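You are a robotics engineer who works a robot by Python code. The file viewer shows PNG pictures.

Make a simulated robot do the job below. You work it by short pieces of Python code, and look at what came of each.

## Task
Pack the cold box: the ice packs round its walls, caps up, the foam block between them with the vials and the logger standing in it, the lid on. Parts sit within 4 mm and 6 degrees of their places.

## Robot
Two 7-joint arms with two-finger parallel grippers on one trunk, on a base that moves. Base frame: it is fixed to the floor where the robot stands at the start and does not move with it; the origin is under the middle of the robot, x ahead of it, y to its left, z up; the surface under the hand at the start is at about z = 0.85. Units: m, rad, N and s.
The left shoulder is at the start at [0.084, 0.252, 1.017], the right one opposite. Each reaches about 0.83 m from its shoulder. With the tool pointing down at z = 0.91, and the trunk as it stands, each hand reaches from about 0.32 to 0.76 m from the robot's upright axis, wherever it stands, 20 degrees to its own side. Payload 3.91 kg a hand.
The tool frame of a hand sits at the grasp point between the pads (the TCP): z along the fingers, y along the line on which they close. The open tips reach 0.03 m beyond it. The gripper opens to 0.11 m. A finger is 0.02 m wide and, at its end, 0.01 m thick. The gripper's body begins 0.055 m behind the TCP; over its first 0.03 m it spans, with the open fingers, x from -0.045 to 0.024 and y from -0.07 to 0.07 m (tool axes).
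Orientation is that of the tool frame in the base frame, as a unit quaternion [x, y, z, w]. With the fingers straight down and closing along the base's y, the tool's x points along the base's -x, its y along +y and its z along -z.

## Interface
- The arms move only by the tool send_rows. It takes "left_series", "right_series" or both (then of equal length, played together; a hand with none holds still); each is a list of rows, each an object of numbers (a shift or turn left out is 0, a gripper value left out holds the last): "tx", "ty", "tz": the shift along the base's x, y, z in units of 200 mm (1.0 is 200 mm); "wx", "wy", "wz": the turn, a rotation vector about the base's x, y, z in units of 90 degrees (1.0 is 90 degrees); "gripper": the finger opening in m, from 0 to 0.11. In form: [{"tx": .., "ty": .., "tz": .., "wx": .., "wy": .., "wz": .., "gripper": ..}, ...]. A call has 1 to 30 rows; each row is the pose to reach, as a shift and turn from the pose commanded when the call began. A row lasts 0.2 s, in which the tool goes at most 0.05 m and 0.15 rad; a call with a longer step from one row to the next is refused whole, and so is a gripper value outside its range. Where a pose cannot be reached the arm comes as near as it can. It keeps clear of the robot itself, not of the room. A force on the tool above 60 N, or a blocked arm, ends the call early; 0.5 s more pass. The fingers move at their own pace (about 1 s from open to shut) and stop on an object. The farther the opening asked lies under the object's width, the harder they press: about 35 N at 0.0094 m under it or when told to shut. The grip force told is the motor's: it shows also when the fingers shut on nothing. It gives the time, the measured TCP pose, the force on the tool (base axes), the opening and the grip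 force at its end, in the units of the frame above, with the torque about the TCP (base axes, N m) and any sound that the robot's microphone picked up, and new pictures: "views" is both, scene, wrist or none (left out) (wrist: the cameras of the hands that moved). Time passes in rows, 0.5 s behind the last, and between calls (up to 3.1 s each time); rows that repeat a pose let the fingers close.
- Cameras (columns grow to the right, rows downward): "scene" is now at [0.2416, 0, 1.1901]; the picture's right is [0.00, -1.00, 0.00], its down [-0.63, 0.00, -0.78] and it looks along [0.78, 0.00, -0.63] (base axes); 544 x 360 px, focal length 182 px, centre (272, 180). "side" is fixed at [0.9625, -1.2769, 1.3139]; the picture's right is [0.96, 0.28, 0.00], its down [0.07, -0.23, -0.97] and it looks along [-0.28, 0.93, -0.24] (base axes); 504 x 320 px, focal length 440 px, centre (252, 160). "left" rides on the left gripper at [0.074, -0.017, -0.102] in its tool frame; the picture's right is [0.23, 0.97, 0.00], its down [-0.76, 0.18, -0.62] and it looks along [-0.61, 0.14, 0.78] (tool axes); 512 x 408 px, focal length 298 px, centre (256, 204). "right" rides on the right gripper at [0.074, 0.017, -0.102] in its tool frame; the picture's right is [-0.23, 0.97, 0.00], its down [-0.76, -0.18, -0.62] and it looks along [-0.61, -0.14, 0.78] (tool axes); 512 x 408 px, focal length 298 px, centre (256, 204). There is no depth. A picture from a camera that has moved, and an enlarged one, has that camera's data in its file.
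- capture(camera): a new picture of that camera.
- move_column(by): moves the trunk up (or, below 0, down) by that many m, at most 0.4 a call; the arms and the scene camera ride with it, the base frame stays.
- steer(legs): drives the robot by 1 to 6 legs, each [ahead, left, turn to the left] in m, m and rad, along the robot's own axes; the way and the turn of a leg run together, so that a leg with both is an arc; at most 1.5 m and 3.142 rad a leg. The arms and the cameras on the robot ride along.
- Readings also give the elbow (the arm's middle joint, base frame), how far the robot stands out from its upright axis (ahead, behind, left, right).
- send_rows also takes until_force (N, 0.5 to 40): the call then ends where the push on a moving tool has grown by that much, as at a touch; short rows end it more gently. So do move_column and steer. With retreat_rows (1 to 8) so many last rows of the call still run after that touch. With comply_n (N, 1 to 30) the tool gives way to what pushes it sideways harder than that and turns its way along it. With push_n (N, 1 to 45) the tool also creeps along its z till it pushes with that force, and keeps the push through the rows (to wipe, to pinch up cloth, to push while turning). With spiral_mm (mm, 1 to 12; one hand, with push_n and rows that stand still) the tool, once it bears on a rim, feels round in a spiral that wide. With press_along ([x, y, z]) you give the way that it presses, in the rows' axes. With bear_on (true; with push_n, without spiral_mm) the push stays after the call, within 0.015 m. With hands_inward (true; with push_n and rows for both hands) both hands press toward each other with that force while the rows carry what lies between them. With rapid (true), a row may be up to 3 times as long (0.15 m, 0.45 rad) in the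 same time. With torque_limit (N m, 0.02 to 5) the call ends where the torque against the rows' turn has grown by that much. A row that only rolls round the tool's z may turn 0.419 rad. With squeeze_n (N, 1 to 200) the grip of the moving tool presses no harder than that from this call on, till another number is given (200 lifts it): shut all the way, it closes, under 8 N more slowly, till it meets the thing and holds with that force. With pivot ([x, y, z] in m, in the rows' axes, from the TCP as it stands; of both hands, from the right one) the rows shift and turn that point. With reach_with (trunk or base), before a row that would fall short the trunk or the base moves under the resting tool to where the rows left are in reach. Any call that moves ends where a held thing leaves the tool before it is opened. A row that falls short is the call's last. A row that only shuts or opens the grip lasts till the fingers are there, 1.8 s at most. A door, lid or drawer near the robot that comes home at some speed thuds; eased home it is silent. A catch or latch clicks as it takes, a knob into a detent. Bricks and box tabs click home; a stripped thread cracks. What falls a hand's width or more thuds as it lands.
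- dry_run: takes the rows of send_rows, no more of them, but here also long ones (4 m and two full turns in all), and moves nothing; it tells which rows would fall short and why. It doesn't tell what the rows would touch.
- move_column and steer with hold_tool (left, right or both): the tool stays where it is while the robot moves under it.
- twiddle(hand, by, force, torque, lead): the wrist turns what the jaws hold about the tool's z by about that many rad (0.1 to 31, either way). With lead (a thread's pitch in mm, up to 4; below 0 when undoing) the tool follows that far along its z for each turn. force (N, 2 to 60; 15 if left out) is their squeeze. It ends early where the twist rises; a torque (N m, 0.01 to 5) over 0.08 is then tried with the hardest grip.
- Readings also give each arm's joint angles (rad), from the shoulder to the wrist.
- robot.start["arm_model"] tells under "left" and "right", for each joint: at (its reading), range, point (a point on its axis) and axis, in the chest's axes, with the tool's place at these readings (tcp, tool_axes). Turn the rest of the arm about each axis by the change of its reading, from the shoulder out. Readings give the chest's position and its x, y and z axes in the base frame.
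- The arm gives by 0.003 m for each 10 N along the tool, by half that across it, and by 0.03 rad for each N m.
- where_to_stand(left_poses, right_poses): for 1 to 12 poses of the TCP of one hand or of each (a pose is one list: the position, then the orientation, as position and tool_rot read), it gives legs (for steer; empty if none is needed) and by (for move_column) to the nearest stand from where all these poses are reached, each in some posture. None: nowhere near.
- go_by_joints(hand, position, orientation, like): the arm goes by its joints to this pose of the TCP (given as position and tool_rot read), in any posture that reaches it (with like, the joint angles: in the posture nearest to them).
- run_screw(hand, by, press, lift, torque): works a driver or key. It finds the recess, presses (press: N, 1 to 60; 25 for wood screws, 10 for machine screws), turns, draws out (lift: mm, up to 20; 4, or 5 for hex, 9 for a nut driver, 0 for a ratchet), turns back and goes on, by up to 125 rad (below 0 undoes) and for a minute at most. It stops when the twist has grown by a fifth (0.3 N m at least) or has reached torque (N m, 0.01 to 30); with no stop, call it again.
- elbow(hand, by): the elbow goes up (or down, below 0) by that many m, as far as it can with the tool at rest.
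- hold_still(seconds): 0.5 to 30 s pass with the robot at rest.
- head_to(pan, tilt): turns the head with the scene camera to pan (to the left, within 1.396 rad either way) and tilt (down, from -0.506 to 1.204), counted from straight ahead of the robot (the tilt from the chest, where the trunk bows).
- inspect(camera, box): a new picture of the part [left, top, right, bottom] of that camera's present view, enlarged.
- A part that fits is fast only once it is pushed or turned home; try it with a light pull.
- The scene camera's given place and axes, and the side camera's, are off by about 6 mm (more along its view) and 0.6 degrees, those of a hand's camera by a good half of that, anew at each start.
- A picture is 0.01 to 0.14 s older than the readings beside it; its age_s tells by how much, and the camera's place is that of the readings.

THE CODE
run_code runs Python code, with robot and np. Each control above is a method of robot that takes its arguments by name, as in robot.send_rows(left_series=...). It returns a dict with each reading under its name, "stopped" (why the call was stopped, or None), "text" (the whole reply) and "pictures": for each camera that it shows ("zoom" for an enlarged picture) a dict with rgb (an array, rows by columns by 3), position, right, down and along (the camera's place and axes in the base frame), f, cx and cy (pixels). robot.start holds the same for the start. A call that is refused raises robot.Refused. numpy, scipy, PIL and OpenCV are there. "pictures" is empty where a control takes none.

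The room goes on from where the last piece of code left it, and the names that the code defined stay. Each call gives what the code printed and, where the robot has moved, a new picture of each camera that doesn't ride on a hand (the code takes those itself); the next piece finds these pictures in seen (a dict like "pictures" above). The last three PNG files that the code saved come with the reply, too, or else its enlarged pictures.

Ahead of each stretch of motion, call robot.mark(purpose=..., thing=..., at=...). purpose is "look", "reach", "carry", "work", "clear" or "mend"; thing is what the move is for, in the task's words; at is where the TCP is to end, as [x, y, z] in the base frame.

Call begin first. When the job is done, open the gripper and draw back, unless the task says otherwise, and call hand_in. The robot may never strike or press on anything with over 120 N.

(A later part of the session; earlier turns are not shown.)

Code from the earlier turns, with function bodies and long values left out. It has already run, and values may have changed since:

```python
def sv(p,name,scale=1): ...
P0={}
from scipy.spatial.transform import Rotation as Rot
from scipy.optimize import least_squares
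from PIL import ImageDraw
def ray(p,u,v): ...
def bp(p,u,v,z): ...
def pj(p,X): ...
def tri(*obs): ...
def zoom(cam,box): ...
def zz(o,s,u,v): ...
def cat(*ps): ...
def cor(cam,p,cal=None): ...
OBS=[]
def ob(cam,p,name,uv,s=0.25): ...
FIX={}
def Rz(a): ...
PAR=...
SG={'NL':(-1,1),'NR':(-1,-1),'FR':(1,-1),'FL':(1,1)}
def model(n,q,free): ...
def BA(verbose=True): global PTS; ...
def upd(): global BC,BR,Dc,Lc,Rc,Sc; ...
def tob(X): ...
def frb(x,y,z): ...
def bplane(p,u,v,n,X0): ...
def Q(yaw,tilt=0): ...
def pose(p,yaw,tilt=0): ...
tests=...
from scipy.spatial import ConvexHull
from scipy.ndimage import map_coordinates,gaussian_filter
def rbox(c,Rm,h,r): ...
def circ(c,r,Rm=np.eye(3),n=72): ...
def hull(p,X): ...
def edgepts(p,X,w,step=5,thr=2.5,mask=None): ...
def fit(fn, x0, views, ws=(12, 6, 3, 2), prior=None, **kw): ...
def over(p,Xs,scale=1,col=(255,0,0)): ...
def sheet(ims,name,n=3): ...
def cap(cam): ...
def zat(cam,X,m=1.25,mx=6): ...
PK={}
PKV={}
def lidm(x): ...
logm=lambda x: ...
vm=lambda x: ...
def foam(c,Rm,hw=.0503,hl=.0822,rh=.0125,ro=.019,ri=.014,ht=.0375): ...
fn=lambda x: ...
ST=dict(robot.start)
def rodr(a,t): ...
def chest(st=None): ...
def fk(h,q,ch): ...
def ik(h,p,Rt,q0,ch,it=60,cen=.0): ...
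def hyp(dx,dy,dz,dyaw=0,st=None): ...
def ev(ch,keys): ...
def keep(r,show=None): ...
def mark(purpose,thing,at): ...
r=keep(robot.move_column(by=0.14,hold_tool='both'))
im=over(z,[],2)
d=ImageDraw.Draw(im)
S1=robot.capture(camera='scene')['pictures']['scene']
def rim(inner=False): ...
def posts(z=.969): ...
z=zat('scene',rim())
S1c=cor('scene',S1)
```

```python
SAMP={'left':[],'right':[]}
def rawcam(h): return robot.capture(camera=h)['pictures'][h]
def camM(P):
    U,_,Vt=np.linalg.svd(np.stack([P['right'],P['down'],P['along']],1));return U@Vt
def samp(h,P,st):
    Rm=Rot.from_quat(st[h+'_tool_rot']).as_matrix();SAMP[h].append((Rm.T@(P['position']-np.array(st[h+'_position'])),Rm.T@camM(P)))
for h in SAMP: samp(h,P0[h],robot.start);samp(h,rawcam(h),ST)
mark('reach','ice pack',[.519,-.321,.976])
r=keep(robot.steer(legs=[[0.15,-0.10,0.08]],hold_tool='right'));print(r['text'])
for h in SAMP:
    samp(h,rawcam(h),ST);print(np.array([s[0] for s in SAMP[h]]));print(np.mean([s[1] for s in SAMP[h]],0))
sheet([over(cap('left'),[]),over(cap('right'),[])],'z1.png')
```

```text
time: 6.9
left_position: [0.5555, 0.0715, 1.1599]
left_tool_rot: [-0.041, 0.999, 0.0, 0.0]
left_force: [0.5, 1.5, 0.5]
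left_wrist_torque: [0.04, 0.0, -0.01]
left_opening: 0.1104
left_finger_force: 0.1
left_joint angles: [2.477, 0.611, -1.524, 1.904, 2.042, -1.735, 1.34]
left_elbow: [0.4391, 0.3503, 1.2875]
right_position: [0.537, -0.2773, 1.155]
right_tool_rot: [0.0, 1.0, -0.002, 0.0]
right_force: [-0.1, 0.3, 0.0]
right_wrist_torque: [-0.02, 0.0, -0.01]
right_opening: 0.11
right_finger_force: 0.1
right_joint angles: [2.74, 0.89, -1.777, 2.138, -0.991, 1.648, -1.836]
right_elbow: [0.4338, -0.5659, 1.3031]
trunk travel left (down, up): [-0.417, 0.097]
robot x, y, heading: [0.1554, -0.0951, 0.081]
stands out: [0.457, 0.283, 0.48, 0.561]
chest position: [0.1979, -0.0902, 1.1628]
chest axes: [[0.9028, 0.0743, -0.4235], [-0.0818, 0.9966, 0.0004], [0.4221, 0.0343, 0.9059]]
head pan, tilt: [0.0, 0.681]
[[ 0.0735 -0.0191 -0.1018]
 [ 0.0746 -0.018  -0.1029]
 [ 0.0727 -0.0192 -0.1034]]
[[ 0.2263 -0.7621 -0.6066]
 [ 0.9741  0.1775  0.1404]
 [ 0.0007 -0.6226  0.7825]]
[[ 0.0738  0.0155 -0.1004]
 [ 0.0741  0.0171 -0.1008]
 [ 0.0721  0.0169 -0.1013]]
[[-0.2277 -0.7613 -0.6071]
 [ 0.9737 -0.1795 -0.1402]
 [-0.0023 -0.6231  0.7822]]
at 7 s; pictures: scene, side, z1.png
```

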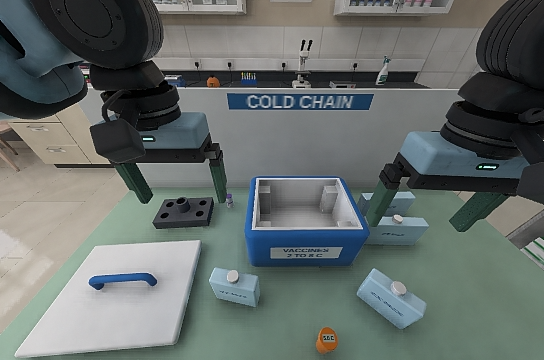

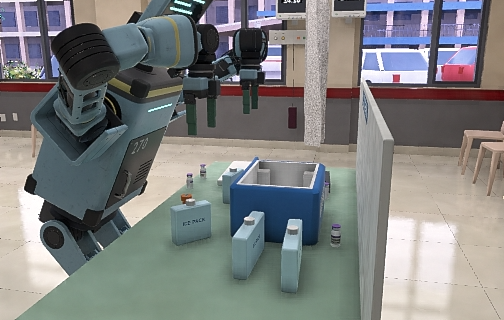

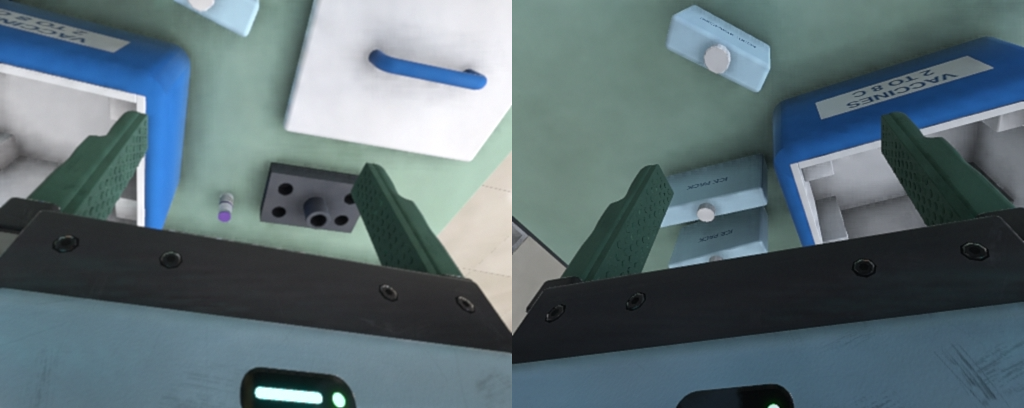

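```python
def mount(h):
    s=1 if h=='left' else -1
    a=np.array([-.607,s*.1402,.7823]);a/=np.linalg.norm(a);r_=np.cross(a,[0,0,1]);r_/=np.linalg.norm(r_)
    return np.array([.0738,-s*.0171,-.1019]),np.stack([r_,np.cross(a,r_),a],1)
def tool(h,P=None):
    P=P or rawcam(h);t,M=mount(h);Rm=camM(P)@M.T;return np.array(P['position'])-Rm@t,Rm
print(mount('left'))
for h in('left','right'):
    p,Rm=tool(h,P0[h]);print(p,Rm)
    for sx in(1,-1):
        for sy in(1,-1): FIX[(h,sx,sy)]=(p,Rm,sx,sy)
BA(False);upd()
def shift2d(p,X,ws=(8,4,2),step=2):
    q=dict(p);d=np.zeros(2)
    for w in ws:
        q['cx'],q['cy']=p['cx']+d[0],p['cy']+d[1]
        e,N=edgepts(q,X,w,step);r0=(pj(p,X)@N.T).max(0)-(e*N).sum(1)
        so=least_squares(lambda x:np.r_[r0+N@x[:2]+x[2],x[2]*.3],np.r_[d,0],loss='cauchy',f_scale=max(.5,w/5));d=so.x[:2]
    return d,np.median(np.abs(so.fun)),so.x[2]
def corner(p,X,A,B,ws=(8,3),r0=.0015,r1=.014):
    u=pj(p,X)
    if '_g' not in p: p['_g']=gaussian_filter(p['rgb'].astype(float),(1,1,0))
    off=np.zeros(2)
    for w in ws:
        Ns=[];ds=[]
        for Y in(A,B):
            t=(Y-X)/np.linalg.norm(Y-X);P=pj(p,X+t*np.linspace(r0,r1,25)[:,None])+off;tt=P[-1]-P[0];tt/=np.linalg.norm(tt);N=np.array([tt[1],-tt[0]])
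            d=np.arange(-w,w+.01,.125);G=P[:,None]+d[None,:,None]*N
            v=np.stack([map_coordinates(p['_g'][...,c],[G[...,1]-.5,G[...,0]-.5],order=1) for c in range(3)],-1).mean(0)
            g=np.linalg.norm(v[8:]-v[:-8],axis=-1);Ns.append(N);ds.append(d[g.argmax()+4])
        off=off+np.linalg.solve(np.array(Ns),np.array(ds))
    return off
def W(n): return model(n,PAR,PTS)
NB={'NL':('NR','FL'),'NR':('NL','FR'),'FR':('NR','FL'),'FL':('NL','FR'),'lTL':('lTR','lBL'),'lTR':('lTL','lBR'),'lBR':('lTR','lBL'),'lBL':('lTL','lBR')}
NB.update({'f'+k:tuple('f'+a for a in NB[k]) for k in SG})
def look(lst,add=False):
    ims=[];out=[]
    for cam,ns in lst:
        raw=rawcam(cam)
        for n in ns:
            X=W(n);z=zat(cam,X);k=z['f']/raw['f']
            if n in NB: d=corner(z,X,W(NB[n][0]),W(NB[n][1]))
            elif n.startswith('cap'): d=shift2d(z,np.vstack([circ(X-[0,0,.001],.012),circ(X-[0,0,.0118],.012)]))[0]
            elif n=='log': d=shift2d(z,np.vstack([circ(X-[0,0,.0007],.016),circ(X-[0,0,.014],.016)]))[0]
            else: d=shift2d(z,np.vstack([circ(X,.0104),circ(X-[0,0,.003],.0104)]))[0]
            u=pj(z,X)+d;uv=(u-[z['cx'],z['cy']])/k+[raw['cx'],raw['cy']];out.append((cam,raw,n,uv,.25));print(cam,n,(d/k).round(2),end='; ')
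            im=over(z,[]);dr=ImageDraw.Draw(im);dr.ellipse([u[0]-2,u[1]-2,u[0]+1,u[1]+1],fill=(255,0,0));ims.append(im.crop((int(u[0])-90,int(u[1])-90,int(u[0])+90,int(u[1])+90)))
    sheet(ims,'z1.png',8)
    if add: OBS.extend(out)
    return out
new=look([('scene',['NL','NR','FR','FL','lTL','lTR','lBL','lBR','capA','capB','capC','log','v3','fNL','fNR','fFL','fFR']),('left',['NL','lTL','lBL','v3','fNR','fFR','fFL']),('right',['NR','lTL','lTR','lBL','lBR','capB','capC'])])
```

```text
(array([ 0.0738, -0.0171, -0.1019]), array([[ 0.225 , -0.7622, -0.607 ],
       [ 0.9743,  0.176 ,  0.1402],
       [-0.    , -0.623 ,  0.7823]]))
[0.4114 0.1291 1.1604] [[-1.      0.      0.0004]
 [ 0.      1.     -0.0002]
 [-0.0004 -0.0002 -1.    ]]
[ 0.5344 -0.2789  1.1546] [[-1.      0.0034  0.0016]
 [ 0.0034  1.      0.0002]
 [-0.0016  0.0002 -1.    ]]
scene NL [ 0.22 -0.36]; scene NR [ 0.19 -0.33]; scene FR [0.31 0.02]; scene FL [ 0.22 -0.15]; scene lTL [ 0.15 -0.  ]; scene lTR [ 0.27 -0.19]; scene lBL [ 0.17 -0.13]; scene lBR [ 0.24 -0.13]; scene capA [ 0.19 -0.49]; scene capB [ 0.42 -0.58]; scene capC [ 0.35 -0.47]; scene log [ 0.33 -0.72]; scene v3 [ 0.18 -0.1 ]; scene fNL [ 0.1  -0.28]; scene fNR [ 0.21 -0.24]; scene fFL [ 0.06 -0.19]; scene fFR [ 0.13 -0.17]; left NL [0.2  0.58]; left lTL [0.13 0.14]; left lBL [0.24 0.13]; left v3 [0.08 0.19]; left fNR [0.12 0.48]; left fFR [-0.98  0.25]; left fFL [0.54 0.41]; right NR [-0.29  0.38]; right lTL [-0.02  0.38]; right lTR [0.01 0.48]; right lBL [0.04 0.34]; right lBR [0.   0.39]; right capB [0.22 1.4 ]; right capC [-0.04  0.74];
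at 7 s; pictures: z1.png
```

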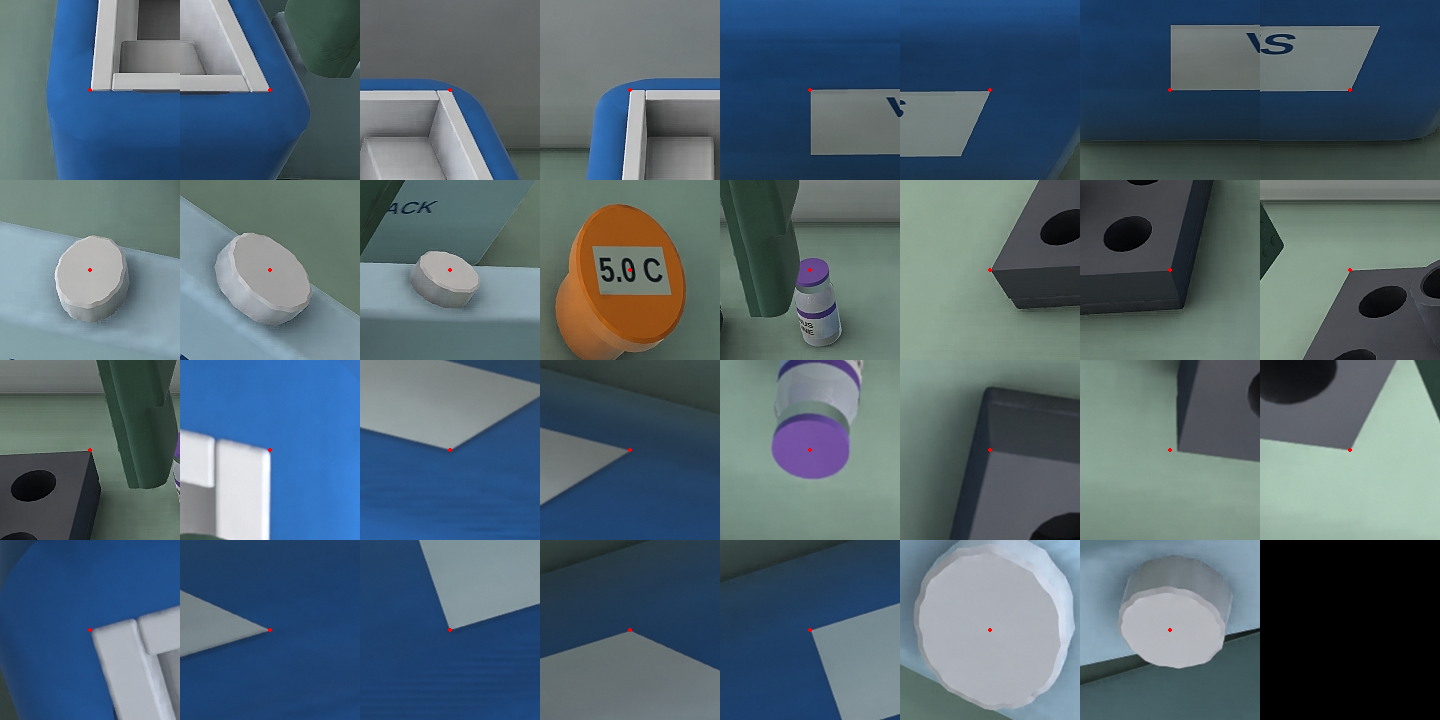

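```python
OBS.extend([o for o in new if not(o[0]=='left' and o[2]=='fFR')]);BA();upd()
from scipy.interpolate import PchipInterpolator
def plan(h,wps,v=.2,w=.65,grip=None,gspan=(0,1),blend=.04,start=None,nmin=1,hold=0):
    """wps: list of (pos, Rot or None). Rounded corners, eased ends; rows relative to the present pose."""
    p0,R0=start or tool(h);r0=Rot.from_matrix(R0)
    K=[np.zeros(6)]
    for p,r_ in wps: K.append(np.r_[np.array(p)-p0,K[-1][3:] if r_ is None else (r_*r0.inv()).as_rotvec()])
    pts=[K[0]]
    for i in range(1,len(K)-1):
        la=np.linalg.norm((K[i]-K[i-1])[:3])+1e-9;lb=np.linalg.norm((K[i+1]-K[i])[:3])+1e-9;bl=blend[i-1] if np.ndim(blend) else blend
        a=K[i]+(K[i-1]-K[i])*min(.5 if i>1 else .9,bl/la);b=K[i]+(K[i+1]-K[i])*min(.5 if i<len(K)-2 else .9,bl/lb)
        pts+=[(1-t)**2*a+2*t*(1-t)*K[i]+t*t*b for t in np.linspace(0,1,12)]
    pts=np.array(pts+[K[-1]]);d=np.diff(pts,axis=0)
    T=np.r_[0,np.cumsum(np.maximum(np.linalg.norm(d[:,:3],axis=1)/v,np.linalg.norm(d[:,3:],axis=1)/w)+1e-9)]
    n=nmin
    while True:
        i=np.arange(n);s=np.minimum(1,np.minimum(i+1,n-i)/2.6)
        if s.sum()*.2>=T[-1]: break
        n+=1
    tt=np.cumsum(s)/s.sum()*T[-1];X=np.stack([np.interp(tt,T,pts[:,k]) for k in range(6)],1);rows=[]
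    for j,x in enumerate(X):
        row=dict(zip(['tx','ty','tz','wx','wy','wz'],[float(a) for a in np.r_[x[:3]/.2,x[3:]/(np.pi/2)]]))
        if grip is not None and j>=gspan[0]*n: row['gripper']=float(grip)
        rows.append(row)
    return rows+[dict(rows[-1]) for _ in range(hold)]
def send(h,rows,**kw):
    r=keep(robot.send_rows(**{h+'_series':rows},**kw),h);P=rawcam(h);samp(h,P,r);p,Rm=tool(h,P)
    print('   tcp',p,(Rot.from_matrix(Rm)*Rot.from_quat([0,1,0,0]).inv()).as_euler('zyx'),'q',r[h+'_joint angles'],'trunk',r['trunk travel left (down, up)'][1])
    for k in r:
        if k not in robot.start: print('  ',k,r[k])
    return r
def dry(h,rows): print(len(rows),robot.dry_run(**{h+'_series':rows})['text'])
by=PAR['byaw'];cB=PTS['capB'];yB=PK['B'][2]
def at(p,z): return np.array([p[0],p[1],z])
def longrows(h,wps):
    p0,R0=tool(h);r0=Rot.from_matrix(R0)
    return [dict(zip(['tx','ty','tz','wx','wy','wz'],[float(a) for a in np.r_[(np.array(p)-p0)/.2,(r_*r0.inv()).as_rotvec()/(np.pi/2)]])) for p,r_ in wps]
dry('right',longrows('right',[(at(cB,1.02),Q(yB)),(at(cB,.977),Q(yB)),(at(cB,1.15),Q(yB)),(frb(0,-.1,1.15),Q(by-np.pi/2)),(frb(0,-.102,.998),Q(by-np.pi/2))]))
cA=PTS['capA'];yA=PK['A'][2]
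dry('left',longrows('left',[(at(cA,1.02),Q(yA)),(at(cA,.977),Q(yA)),(at(cA,1.15),Q(yA)),(frb(0,.1,1.15),Q(by-np.pi/2)),(frb(0,.102,.998),Q(by-np.pi/2))]))
```

```text
cost 31.336668322561213 232
scene [ 0.0059 -0.0044  0.0021  0.0021  0.0132  0.0036] [0.0006 0.0011 0.0009 0.0011 0.0012 0.0006]
side [ 0.0055  0.0029  0.0007  0.0026 -0.0061 -0.0006] [0.0016 0.0019 0.0023 0.0012 0.0013 0.0016]
left [-0.0019  0.0004 -0.002  -0.0037  0.0056 -0.0058] [0.0003 0.0009 0.0011 0.0016 0.0013 0.0013]
right [ 0.0002 -0.      0.0005  0.0005 -0.0029  0.0029] [0.0003 0.0009 0.0011 0.0019 0.0017 0.0012]
{'bx': (0.7089, 0.0005), 'by': (-0.141, 0.0003), 'bz': (0.9922, 0.0014), 'byaw': (0.0781, 0.0013), 'bw': (0.095, 0.0003), 'bl': (0.1271, 0.0002), 'fx': (0.7472, 0.0008), 'fy': (0.2329, 0.0006), 'fz': (0.8829, 0.0016), 'fyaw': (0.1475, 0.0029), 'fw': (0.0509, 0.0003), 'fl': (0.0825, 0.0003), 'tx': (0.0098, 0.0001), 'ty': (0.0554, 0.0002), 'tz': (0.0307, 0.0014), 'capz': (0.9545, 0.0014), 'vz': (0.9013, 0.0016)}
lTL [ 0.5897 -0.0657  0.9484] [0.0005 0.0003 0.0014]
lTR [ 0.6028 -0.2347  0.9484] [0.0005 0.0003 0.0014]
lBR [ 0.6028 -0.2347  0.8982] [0.0005 0.0003 0.0015]
lBL [ 0.5897 -0.0657  0.8982] [0.0005 0.0003 0.0015]
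capB [ 0.5199 -0.3231  0.9545] [0.0004 0.0004 0.0014]
capC [ 0.6973 -0.4014  0.9545] [0.0007 0.0006 0.0014]
capD [ 0.7995 -0.4235  0.9545] [0.0009 0.001  0.0014]
capA [0.5179 0.0059 0.9545] [0.0005 0.0004 0.0014]
log [ 0.4403 -0.1811  0.9149] [0.0005 0.0005 0.0015]
v1 [0.3261 0.2092 0.9013] [0.0005 0.0007 0.0016]
v2 [0.3323 0.0747 0.9013] [0.0005 0.0005 0.0016]
v3 [0.8027 0.0956 0.9013] [0.001  0.0005 0.0016]
tI [0.5045 0.0373 0.9089] [0.0013 0.0005 0.0025]
tK [ 0.4966 -0.0227  0.9005] [0.0013 0.0008 0.0025]
big right capB [0.0341 0.6627]
big right capB [-0.1672 -0.6684]
5 every row is in reach
5 every row is in reach
at 7 s; pictures: scene, side
```

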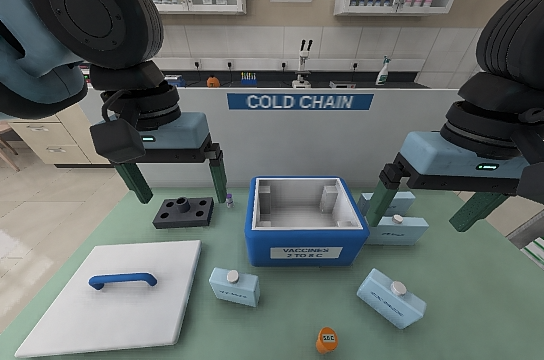

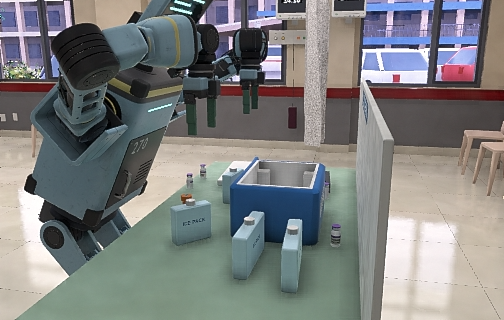

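```python
mark('reach','ice pack',at(cB,.975))
r=send('right',plan('right',[(at(cB,1.04),Q(yB)),(at(cB,1.005),None)],grip=.045))
new=look([('right',['capB'])])
def packm(c,Rm,hl):  # c: centre of the cap's top
    c=np.array(c);return {'b':rbox(c-Rm[:,2]*(.0115+.047),Rm,[.016,hl,.047],.005),'c':np.vstack([circ(c-Rm[:,2]*.001,.012,Rm),circ(c-Rm[:,2]*.0115,.012,Rm)])}
def fingers(h,g=None):
    p,Rm=tool(h);g=(ST[h+'_opening'] if g is None else g)/2
    return [np.array([[x,s*y,zq] for x in(-.01,.01) for y in(g,g+.01) for zq in(0,.03)])@Rm.T+p for s in(1,-1)]
M=list(packm(cB,Rz(yB),.05).values())+fingers('right')
sheet([over(cap('right'),M),over(zat('side',np.vstack(M[1:])),M),over(zat('scene',np.vstack(M[1:])),M)],'z2.png')
```

```text
t 9.0 right [ 0.5167 -0.3215  1.0047] yaw,ry,rx [-0.6682  0.0007 -0.0019] F [0.1, 0.2, 0.6] T [-0.01, 0.01, -0.01] open 0.045 0.0
   tcp [ 0.5163 -0.3202  1.0048] [-0.6699  0.0005 -0.0017] q [2.522, 1.108, -1.979, 2.414, -1.379, 1.445, -1.143] trunk 0.097
   right joints allow a turn about the tool's z of [4.189, -1.745]
right capB [0. 0.];
at 9 s; pictures: scene, side, z1.png, z2.png
```

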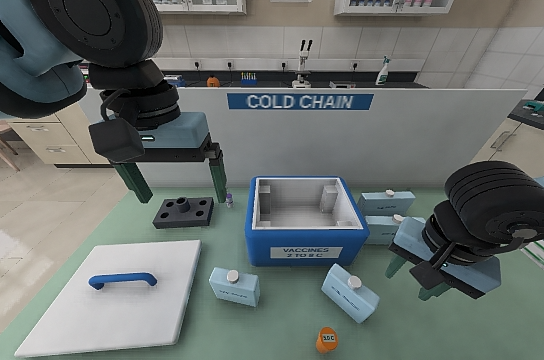

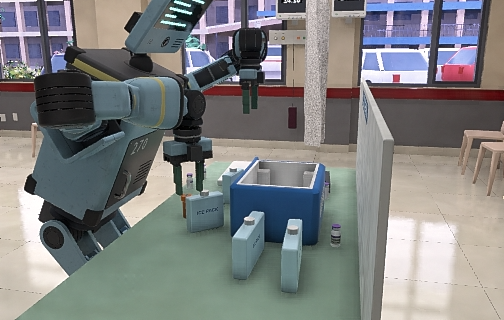

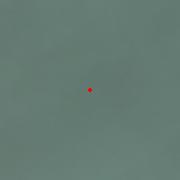

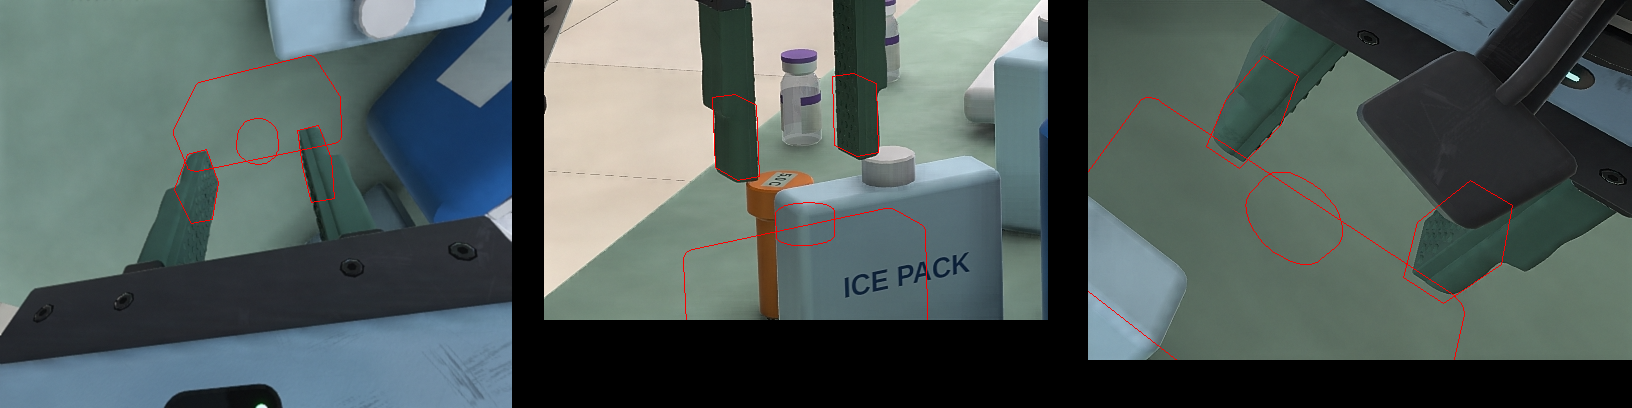

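```python
Sn,Dn=cap('scene'),cap('side')
c0=bp(Sn,355.5,282,PAR['capz']);print(c0,bp(cap('right'),388,15,PAR['capz']))
def fitpack(c0,yaw,hl,cams,ws=(20,12,6,3),name='z2.png'):
    fn=lambda x:packm(x[:3],Rz(x[3]),hl)
    x0=[*c0,yaw];vs=[(zat(k,np.vstack(list(fn(x0).values()))),['b','c']) for k in cams]
    x,e,m=fit(fn,x0,vs,ws=ws,prior=[1,1,.001,1]);print('pack',x,e,m)
    sheet([over(p,fn(x).values()) for p,_ in vs],name);return x
xB=fitpack(c0,yB,.05,['scene','side','right'])
new=look([('scene',['NL','NR','FR','FL','capA','capC','capD','log','v3','fNL','fNR','fFL','fFR']),('side',['v1','v2'])])
```

```text
[ 0.5232 -0.2395  0.9545] [ 0.524  -0.2386  0.9545]
pack [ 0.5228 -0.2386  0.9544 -0.6756] 1.0712789052922993 332
scene NL [-0.11 -0.17]; scene NR [-0.13 -0.17]; scene FR [-0.05  0.  ]; scene FL [-0.13  0.  ]; scene capA [-0.2  -0.04]; scene capC [ 0.07 -0.16]; scene capD [ 0.02 -0.26]; scene log [-0.15 -0.12]; scene v3 [-0.05  0.04]; scene fNL [-0.15 -0.12]; scene fNR [-0.1  -0.01]; scene fFL [-0.15 -0.03]; scene fFR [-0.1   0.05]; side v1 [-0.28  0.  ]; side v2 [-0.06  0.03];
at 9 s; pictures: z2.png, z1.png
```

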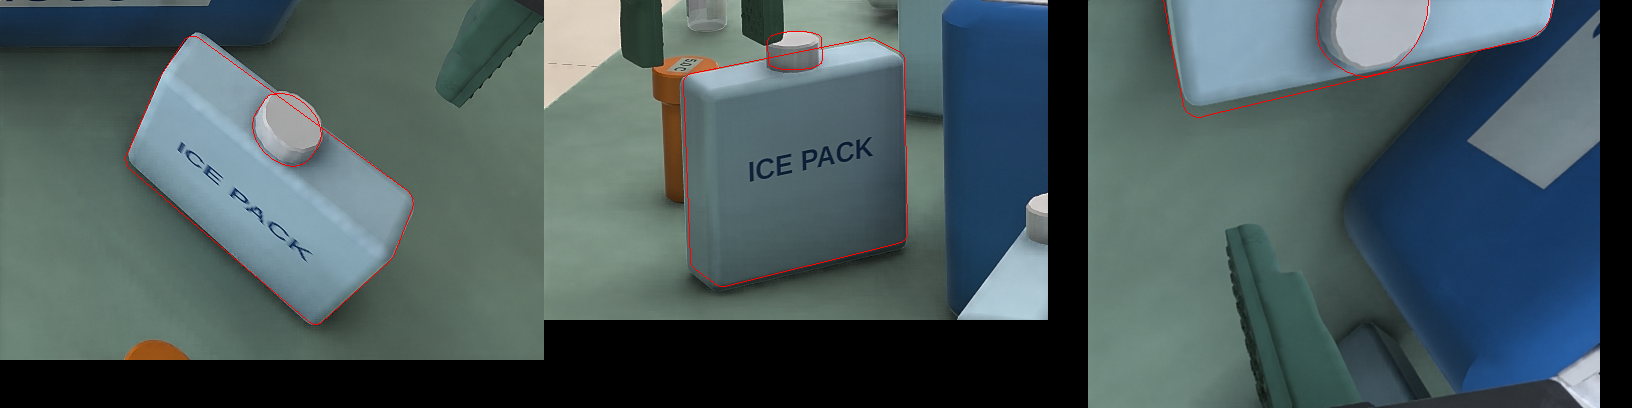

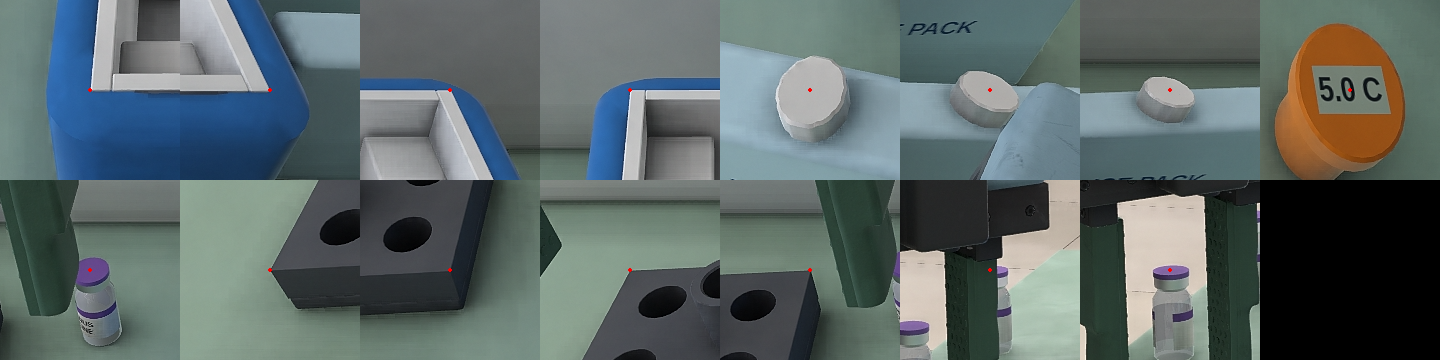

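```python
cB=xB[:3].copy();yB=xB[3]
mark('reach','ice pack',at(cB,.975))
r=send('right',plan('right',[(at(cB,1.0),Q(yB))]))
def fitpack2(c0,R0,hl,cams,ws=(20,12,6,3),name='z2.png',pz=.002,pt=1):
    fn=lambda x:packm(x[:3],Rot.from_rotvec(x[3:6]).as_matrix()@R0,hl)
    x0=[*c0,0,0,0];vs=[(zat(k,np.vstack(list(fn(x0).values()))),['b','c']) for k in cams]
    x,e,m=fit(fn,x0,vs,ws=ws,prior=[1,1,pz,pt,pt,1]);Rm=Rot.from_rotvec(x[3:6]).as_matrix()@R0;print('pack',x[:3],'yaw,ry,rx',Rot.from_matrix(Rm).as_euler('zyx'),e,m)
    sheet([over(p,fn(x).values()) for p,_ in vs],name);return x[:3],Rm,vs
c_,R_,vs=fitpack2(cB,Rz(yB),.05,['scene','side','right'])
over(vs[2][0],list(packm(c_,R_,.05).values())+fingers('right'),2).save('z1.png')
```

```text
t 10.5 right [ 0.5242 -0.2403  1.0008] yaw,ry,rx [-0.677   0.0032 -0.0031] F [-1.1, 0.6, 0.3] T [-0.01, -0.02, 0.01] open 0.045 0.0
   tcp [ 0.5237 -0.2409  1.0006] [-0.6791  0.0016 -0.0028] q [2.459, 0.801, -1.93, 2.334, -1.36, 1.344, -0.93] trunk 0.097
   right joints allow a turn about the tool's z of [4.014, -2.094]
pack [ 0.5226 -0.2278  0.955 ] yaw,ry,rx [-0.6986 -0.0134  0.0041] 0.8504434771813862 481
at 10 s; pictures: scene, side, z2.png, z1.png
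```

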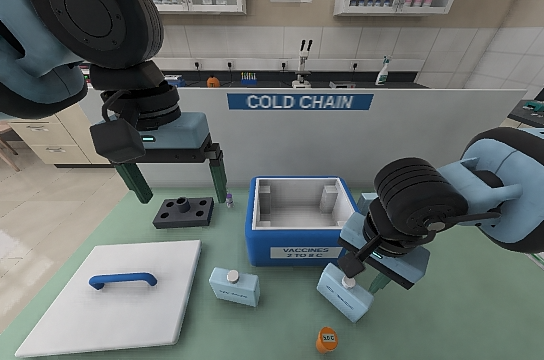

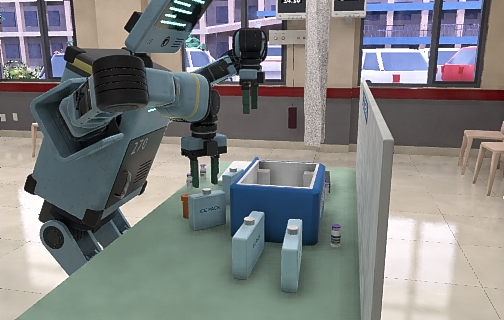

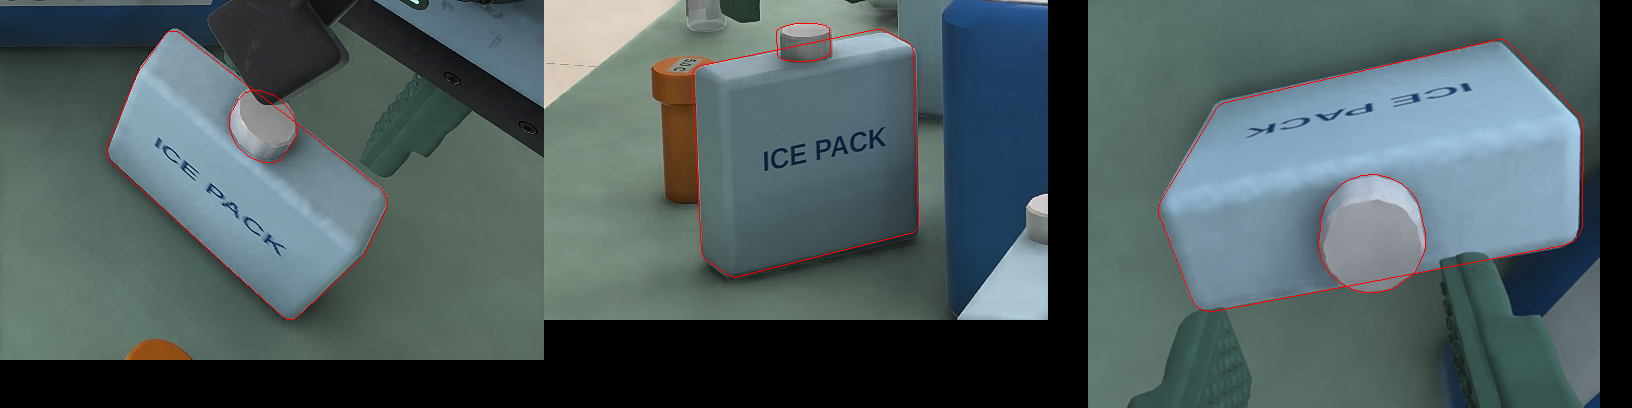

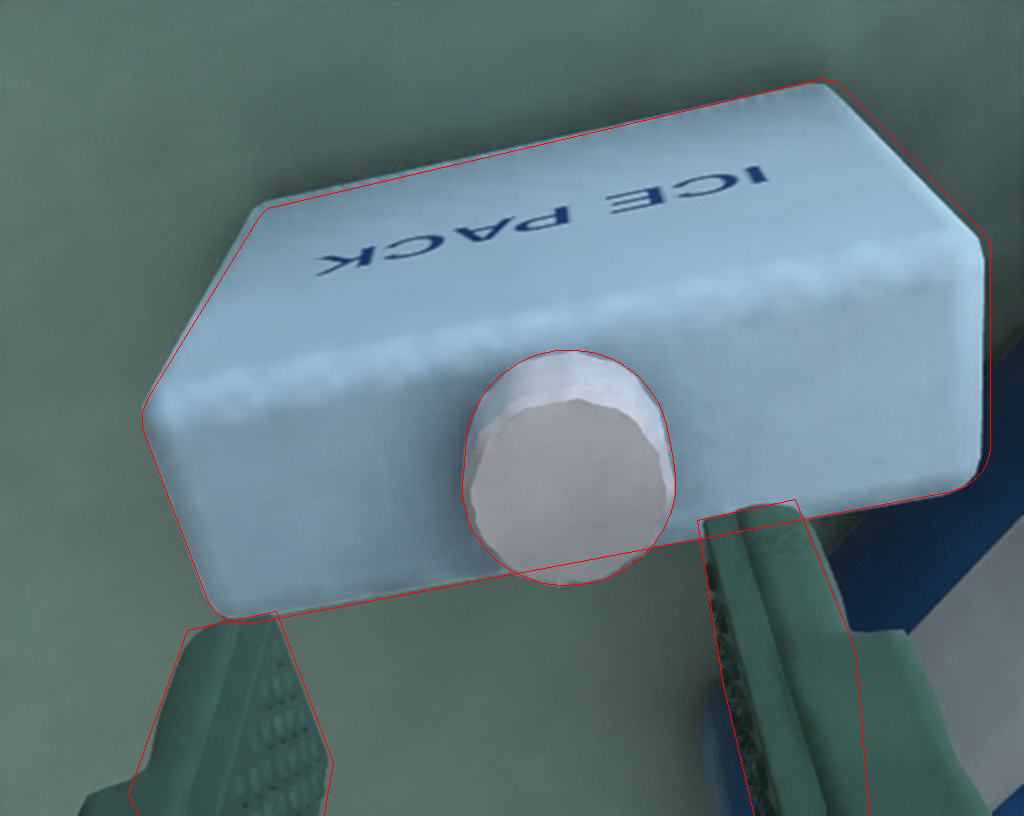

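```python
def packm(c,Rm,hl,ht=.016,hh=.047,hc=.0115,rc=.0118,rr=.005):
    c=np.array(c);return {'b':rbox(c-Rm[:,2]*(hc+hh),Rm,[ht,hl,hh],rr),'c':np.vstack([circ(c-Rm[:,2]*.001,rc,Rm),circ(c-Rm[:,2]*hc,rc,Rm)])}
print(robot.capture(camera='scene')['text'])
fn=lambda x:packm(x[:3],Rz(x[3]),*x[4:])
x0=[*c_,-.6986,.0495,.016,.047,.0115,.0118,.005]
vs2=[(zat(k,np.vstack(list(fn(x0).values()))),['b','c']) for k in ['scene','side','right']]
for v_ in (vs,vs2):
    x,e,m=fit(fn,x0,v_,ws=(8,5,3,2));print(x,e,m)
sheet([over(p,fn(x).values()) for p,_ in vs2],'z1.png')
x1,e,m=fit(lambda y:fn(np.r_[y,x[4:]]),x[:4],vs2[2:],ws=(5,3,2));print(x1,e)
```

```text
taken
[ 0.5231 -0.2277  0.9557 -0.728   0.0488  0.0156  0.0457  0.0134  0.0113  0.003 ] 0.34611827059092093 429
[ 0.5231 -0.2278  0.9558 -0.7277  0.0489  0.0157  0.0457  0.0134  0.0113  0.003 ] 0.35542450803620795 416
[ 0.5231 -0.2278  0.9555 -0.7277] 0.355417779168139
at 10 s; pictures: z1.png
```

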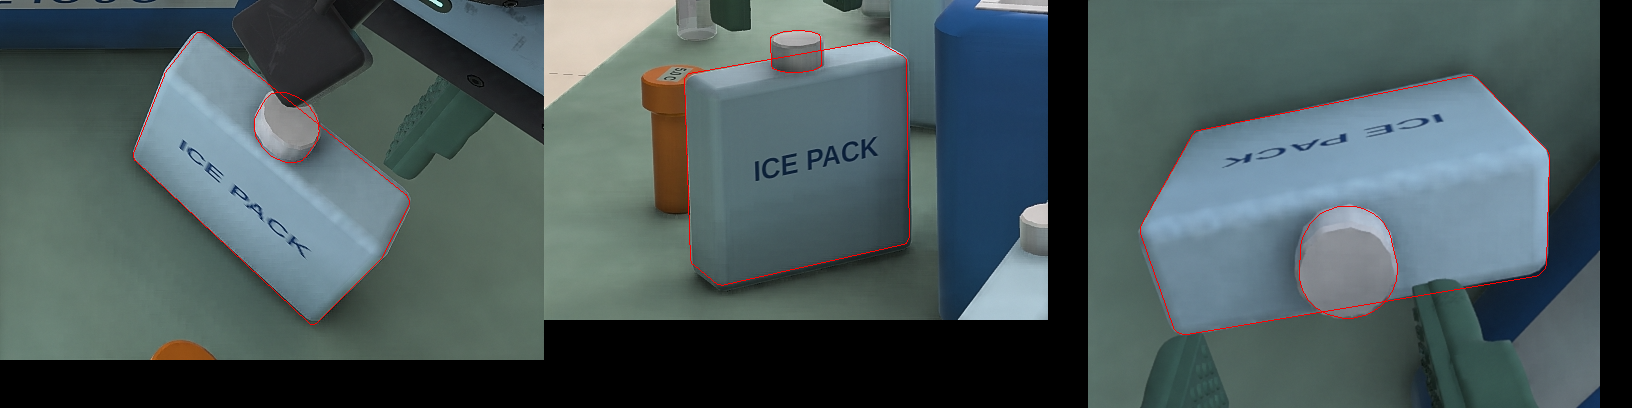

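```python
Rm=Rz(x[3]);cc=x[:3]
zl=zat('right',rbox(cc+Rm@[0,-.035,-.058],Rm,[.016,.016,.047],.003),1.15);zr=zat('right',rbox(cc+Rm@[0,.035,-.058],Rm,[.016,.016,.047],.003),1.15);zc=zat('right',fn(x)['c'],1.4)
sheet([over(p,fn(x).values(),1.5) for p in(zl,zr,zc)]+[over(vs2[0][0],fn(x).values(),1.4)],'z1.png',2)
```

```text
at 10 s; pictures: z1.png
```

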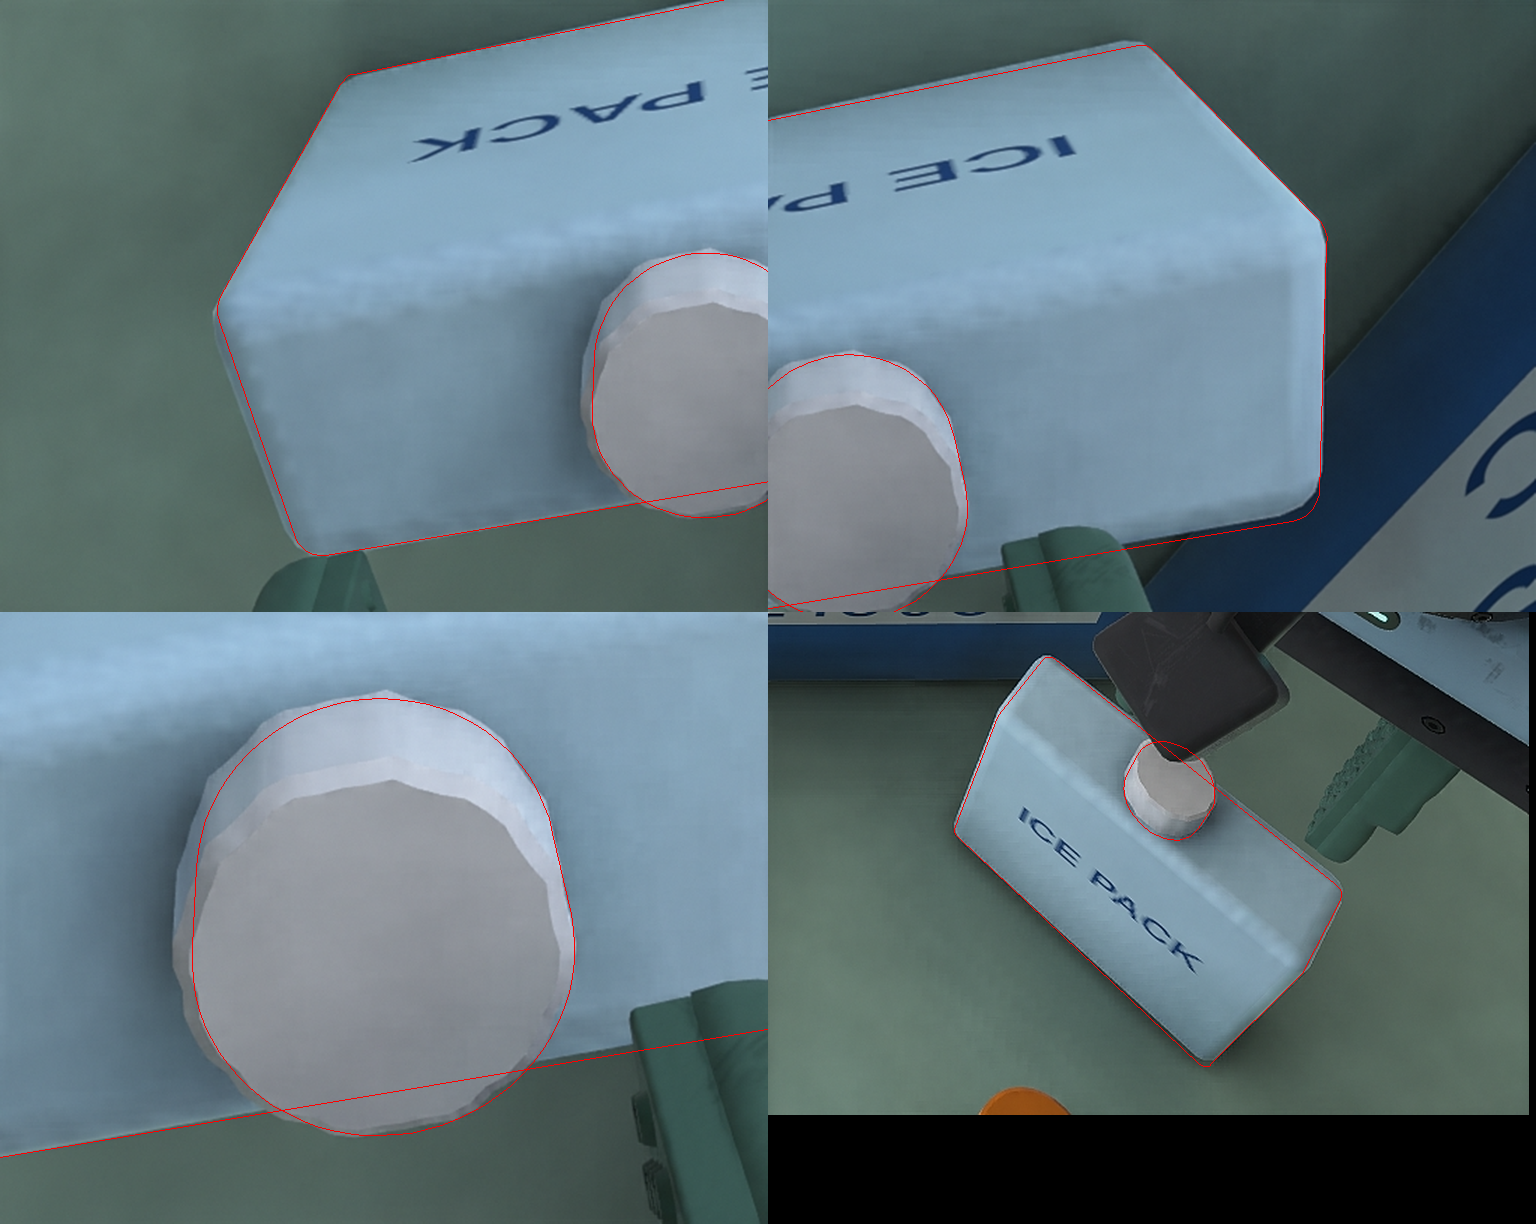

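```python
def sdist(p,X,e):
    eq=ConvexHull(pj(p,X)).equations;return (e@eq[:,:2].T+eq[:,2]).max(1)
def fit(fn,x0,views,ws=(12,6,3,2),prior=None,**kw):
    x=np.array(x0,float)
    for w in ws:
        M=fn(x);E=[(p,n)+edgepts(p,M[n],w,**kw) for p,ns in views for n in ns]
        def res(x):
            M=fn(x);r=[sdist(p,M[n],e) for p,n,e,N in E if len(e)]
            r.append((x-np.array(x0))/(np.array(prior) if prior is not None else 1.))
            return np.concatenate(r)
        so=least_squares(res,x,loss='cauchy',f_scale=max(.5,w/5),x_scale=.01,max_nfev=25);x=so.x
    return x,np.median(np.abs(so.fun)),len(so.fun)
x,e,m=fit(fn,x0,vs2+[(zl,['b']),(zr,['b']),(zc,['c'])],ws=(8,5,3,2));print(x,e,m)
sheet([over(p,fn(x).values(),1.5) for p in(zl,zr,zc)]+[over(vs2[0][0],fn(x).values(),1.4)],'z1.png',2)
xB=x
for n,hl in(('A',x[4]),('C',.082),('D',.082)):
    vv=[(cor(p['cam'],p['raw']),['b','c']) for p,_ in PKV[n]]
    f2=lambda y:packm(y[:3],Rz(y[3]),y[4],*xB[5:])
    vv.append((zat('scene',f2([*PTS['cap'+n],PK[n][2],hl])['b'],1.4),['b','c']))
    y,e,m=fit(f2,[*PTS['cap'+n],PK[n][2],hl],vv,ws=(6,3,2));print(n,y,e,m);PK[n+'2']=y
```

```text
[ 0.5226 -0.2281  0.955  -0.7136  0.05    0.0163  0.0466  0.0119  0.0119  0.0061] 0.26817472527145014 854
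A [ 0.5172  0.0058  0.9562 -0.1255  0.0501] 0.3043738609794673 530
C [ 0.6972 -0.4013  0.9554  0.0352  0.0823] 0.30364553280514883 463
D [ 0.7999 -0.4241  0.9553  0.1291  0.0827] 0.3974903894456361 386
at 10 s; pictures: z1.png
```

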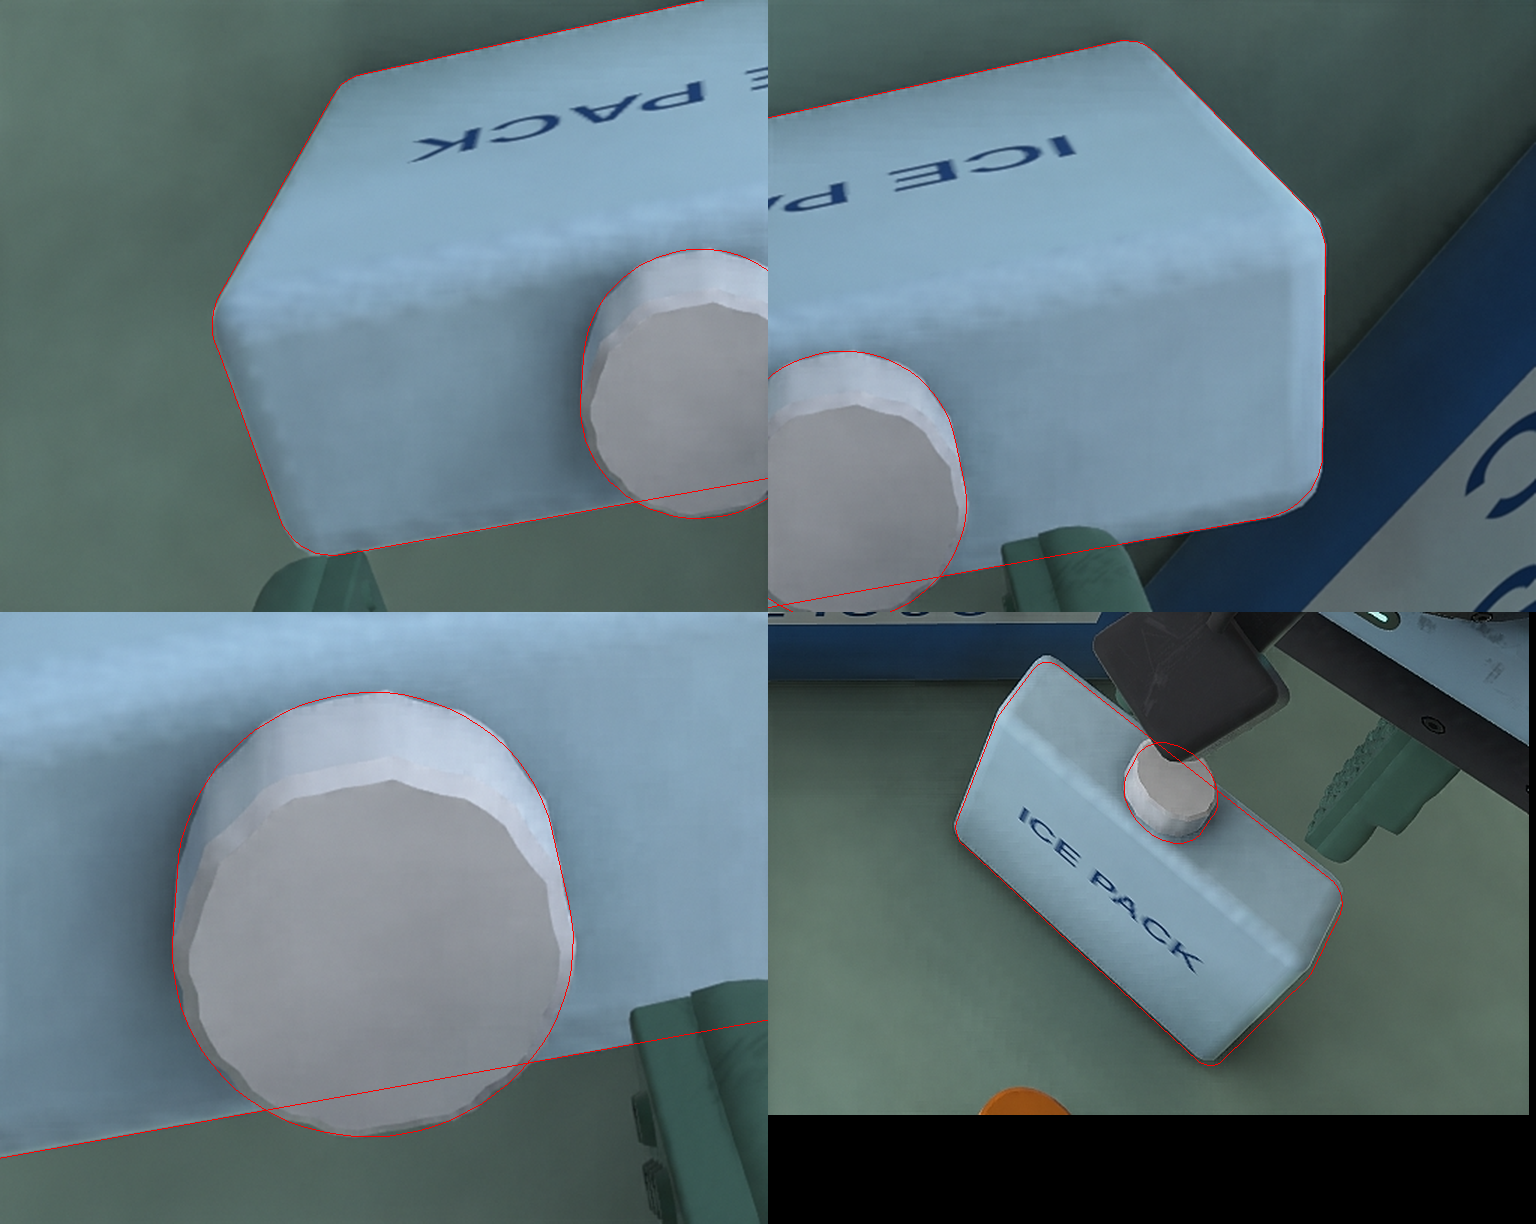

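```python
def packm(c,Rm,hl,ht=.0163,hh=.0466,hc=.0119,rc=.0119,rr=.006):
    c=np.array(c);return {'b':rbox(c-Rm[:,2]*(hc+hh),Rm,[ht,hl,hh],rr),'c':np.vstack([circ(c-Rm[:,2]*.001,rc,Rm),circ(c-Rm[:,2]*hc,rc,Rm)])}
cB=xB[:3].copy();yB=xB[3]
mark('reach','ice pack',at(cB,.975))
r=send('right',plan('right',[(at(cB,.992),Q(yB)),(at(cB,.975),None)],v=.06,blend=.008))
c_,R_,vs=fitpack2(cB,Rz(yB),.05,['side','right'],ws=(8,4,2))
p,Rm=tool('right');print(Rm.T@(c_-p))
```

```text
t 11.9 right [ 0.5245 -0.2285  0.9738] yaw,ry,rx [-0.715  -0.0033  0.003 ] F [-0.1, -1.2, 0.8] T [-0.05, 0.02, 0.04] open 0.0449 0.6
   tcp [ 0.5228 -0.2289  0.974 ] [-0.7166 -0.0027  0.0026] q [2.396, 0.756, -1.957, 2.335, -1.443, 1.297, -0.838] trunk 0.097
   right joints allow a turn about the tool's z of [3.84, -2.094]
pack [ 0.523  -0.2273  0.9547] yaw,ry,rx [-0.7131  0.0032  0.0015] 0.36192291111382247 357
[0.0009 0.0013 0.0192]
at 12 s; pictures: scene, side, z2.png
```

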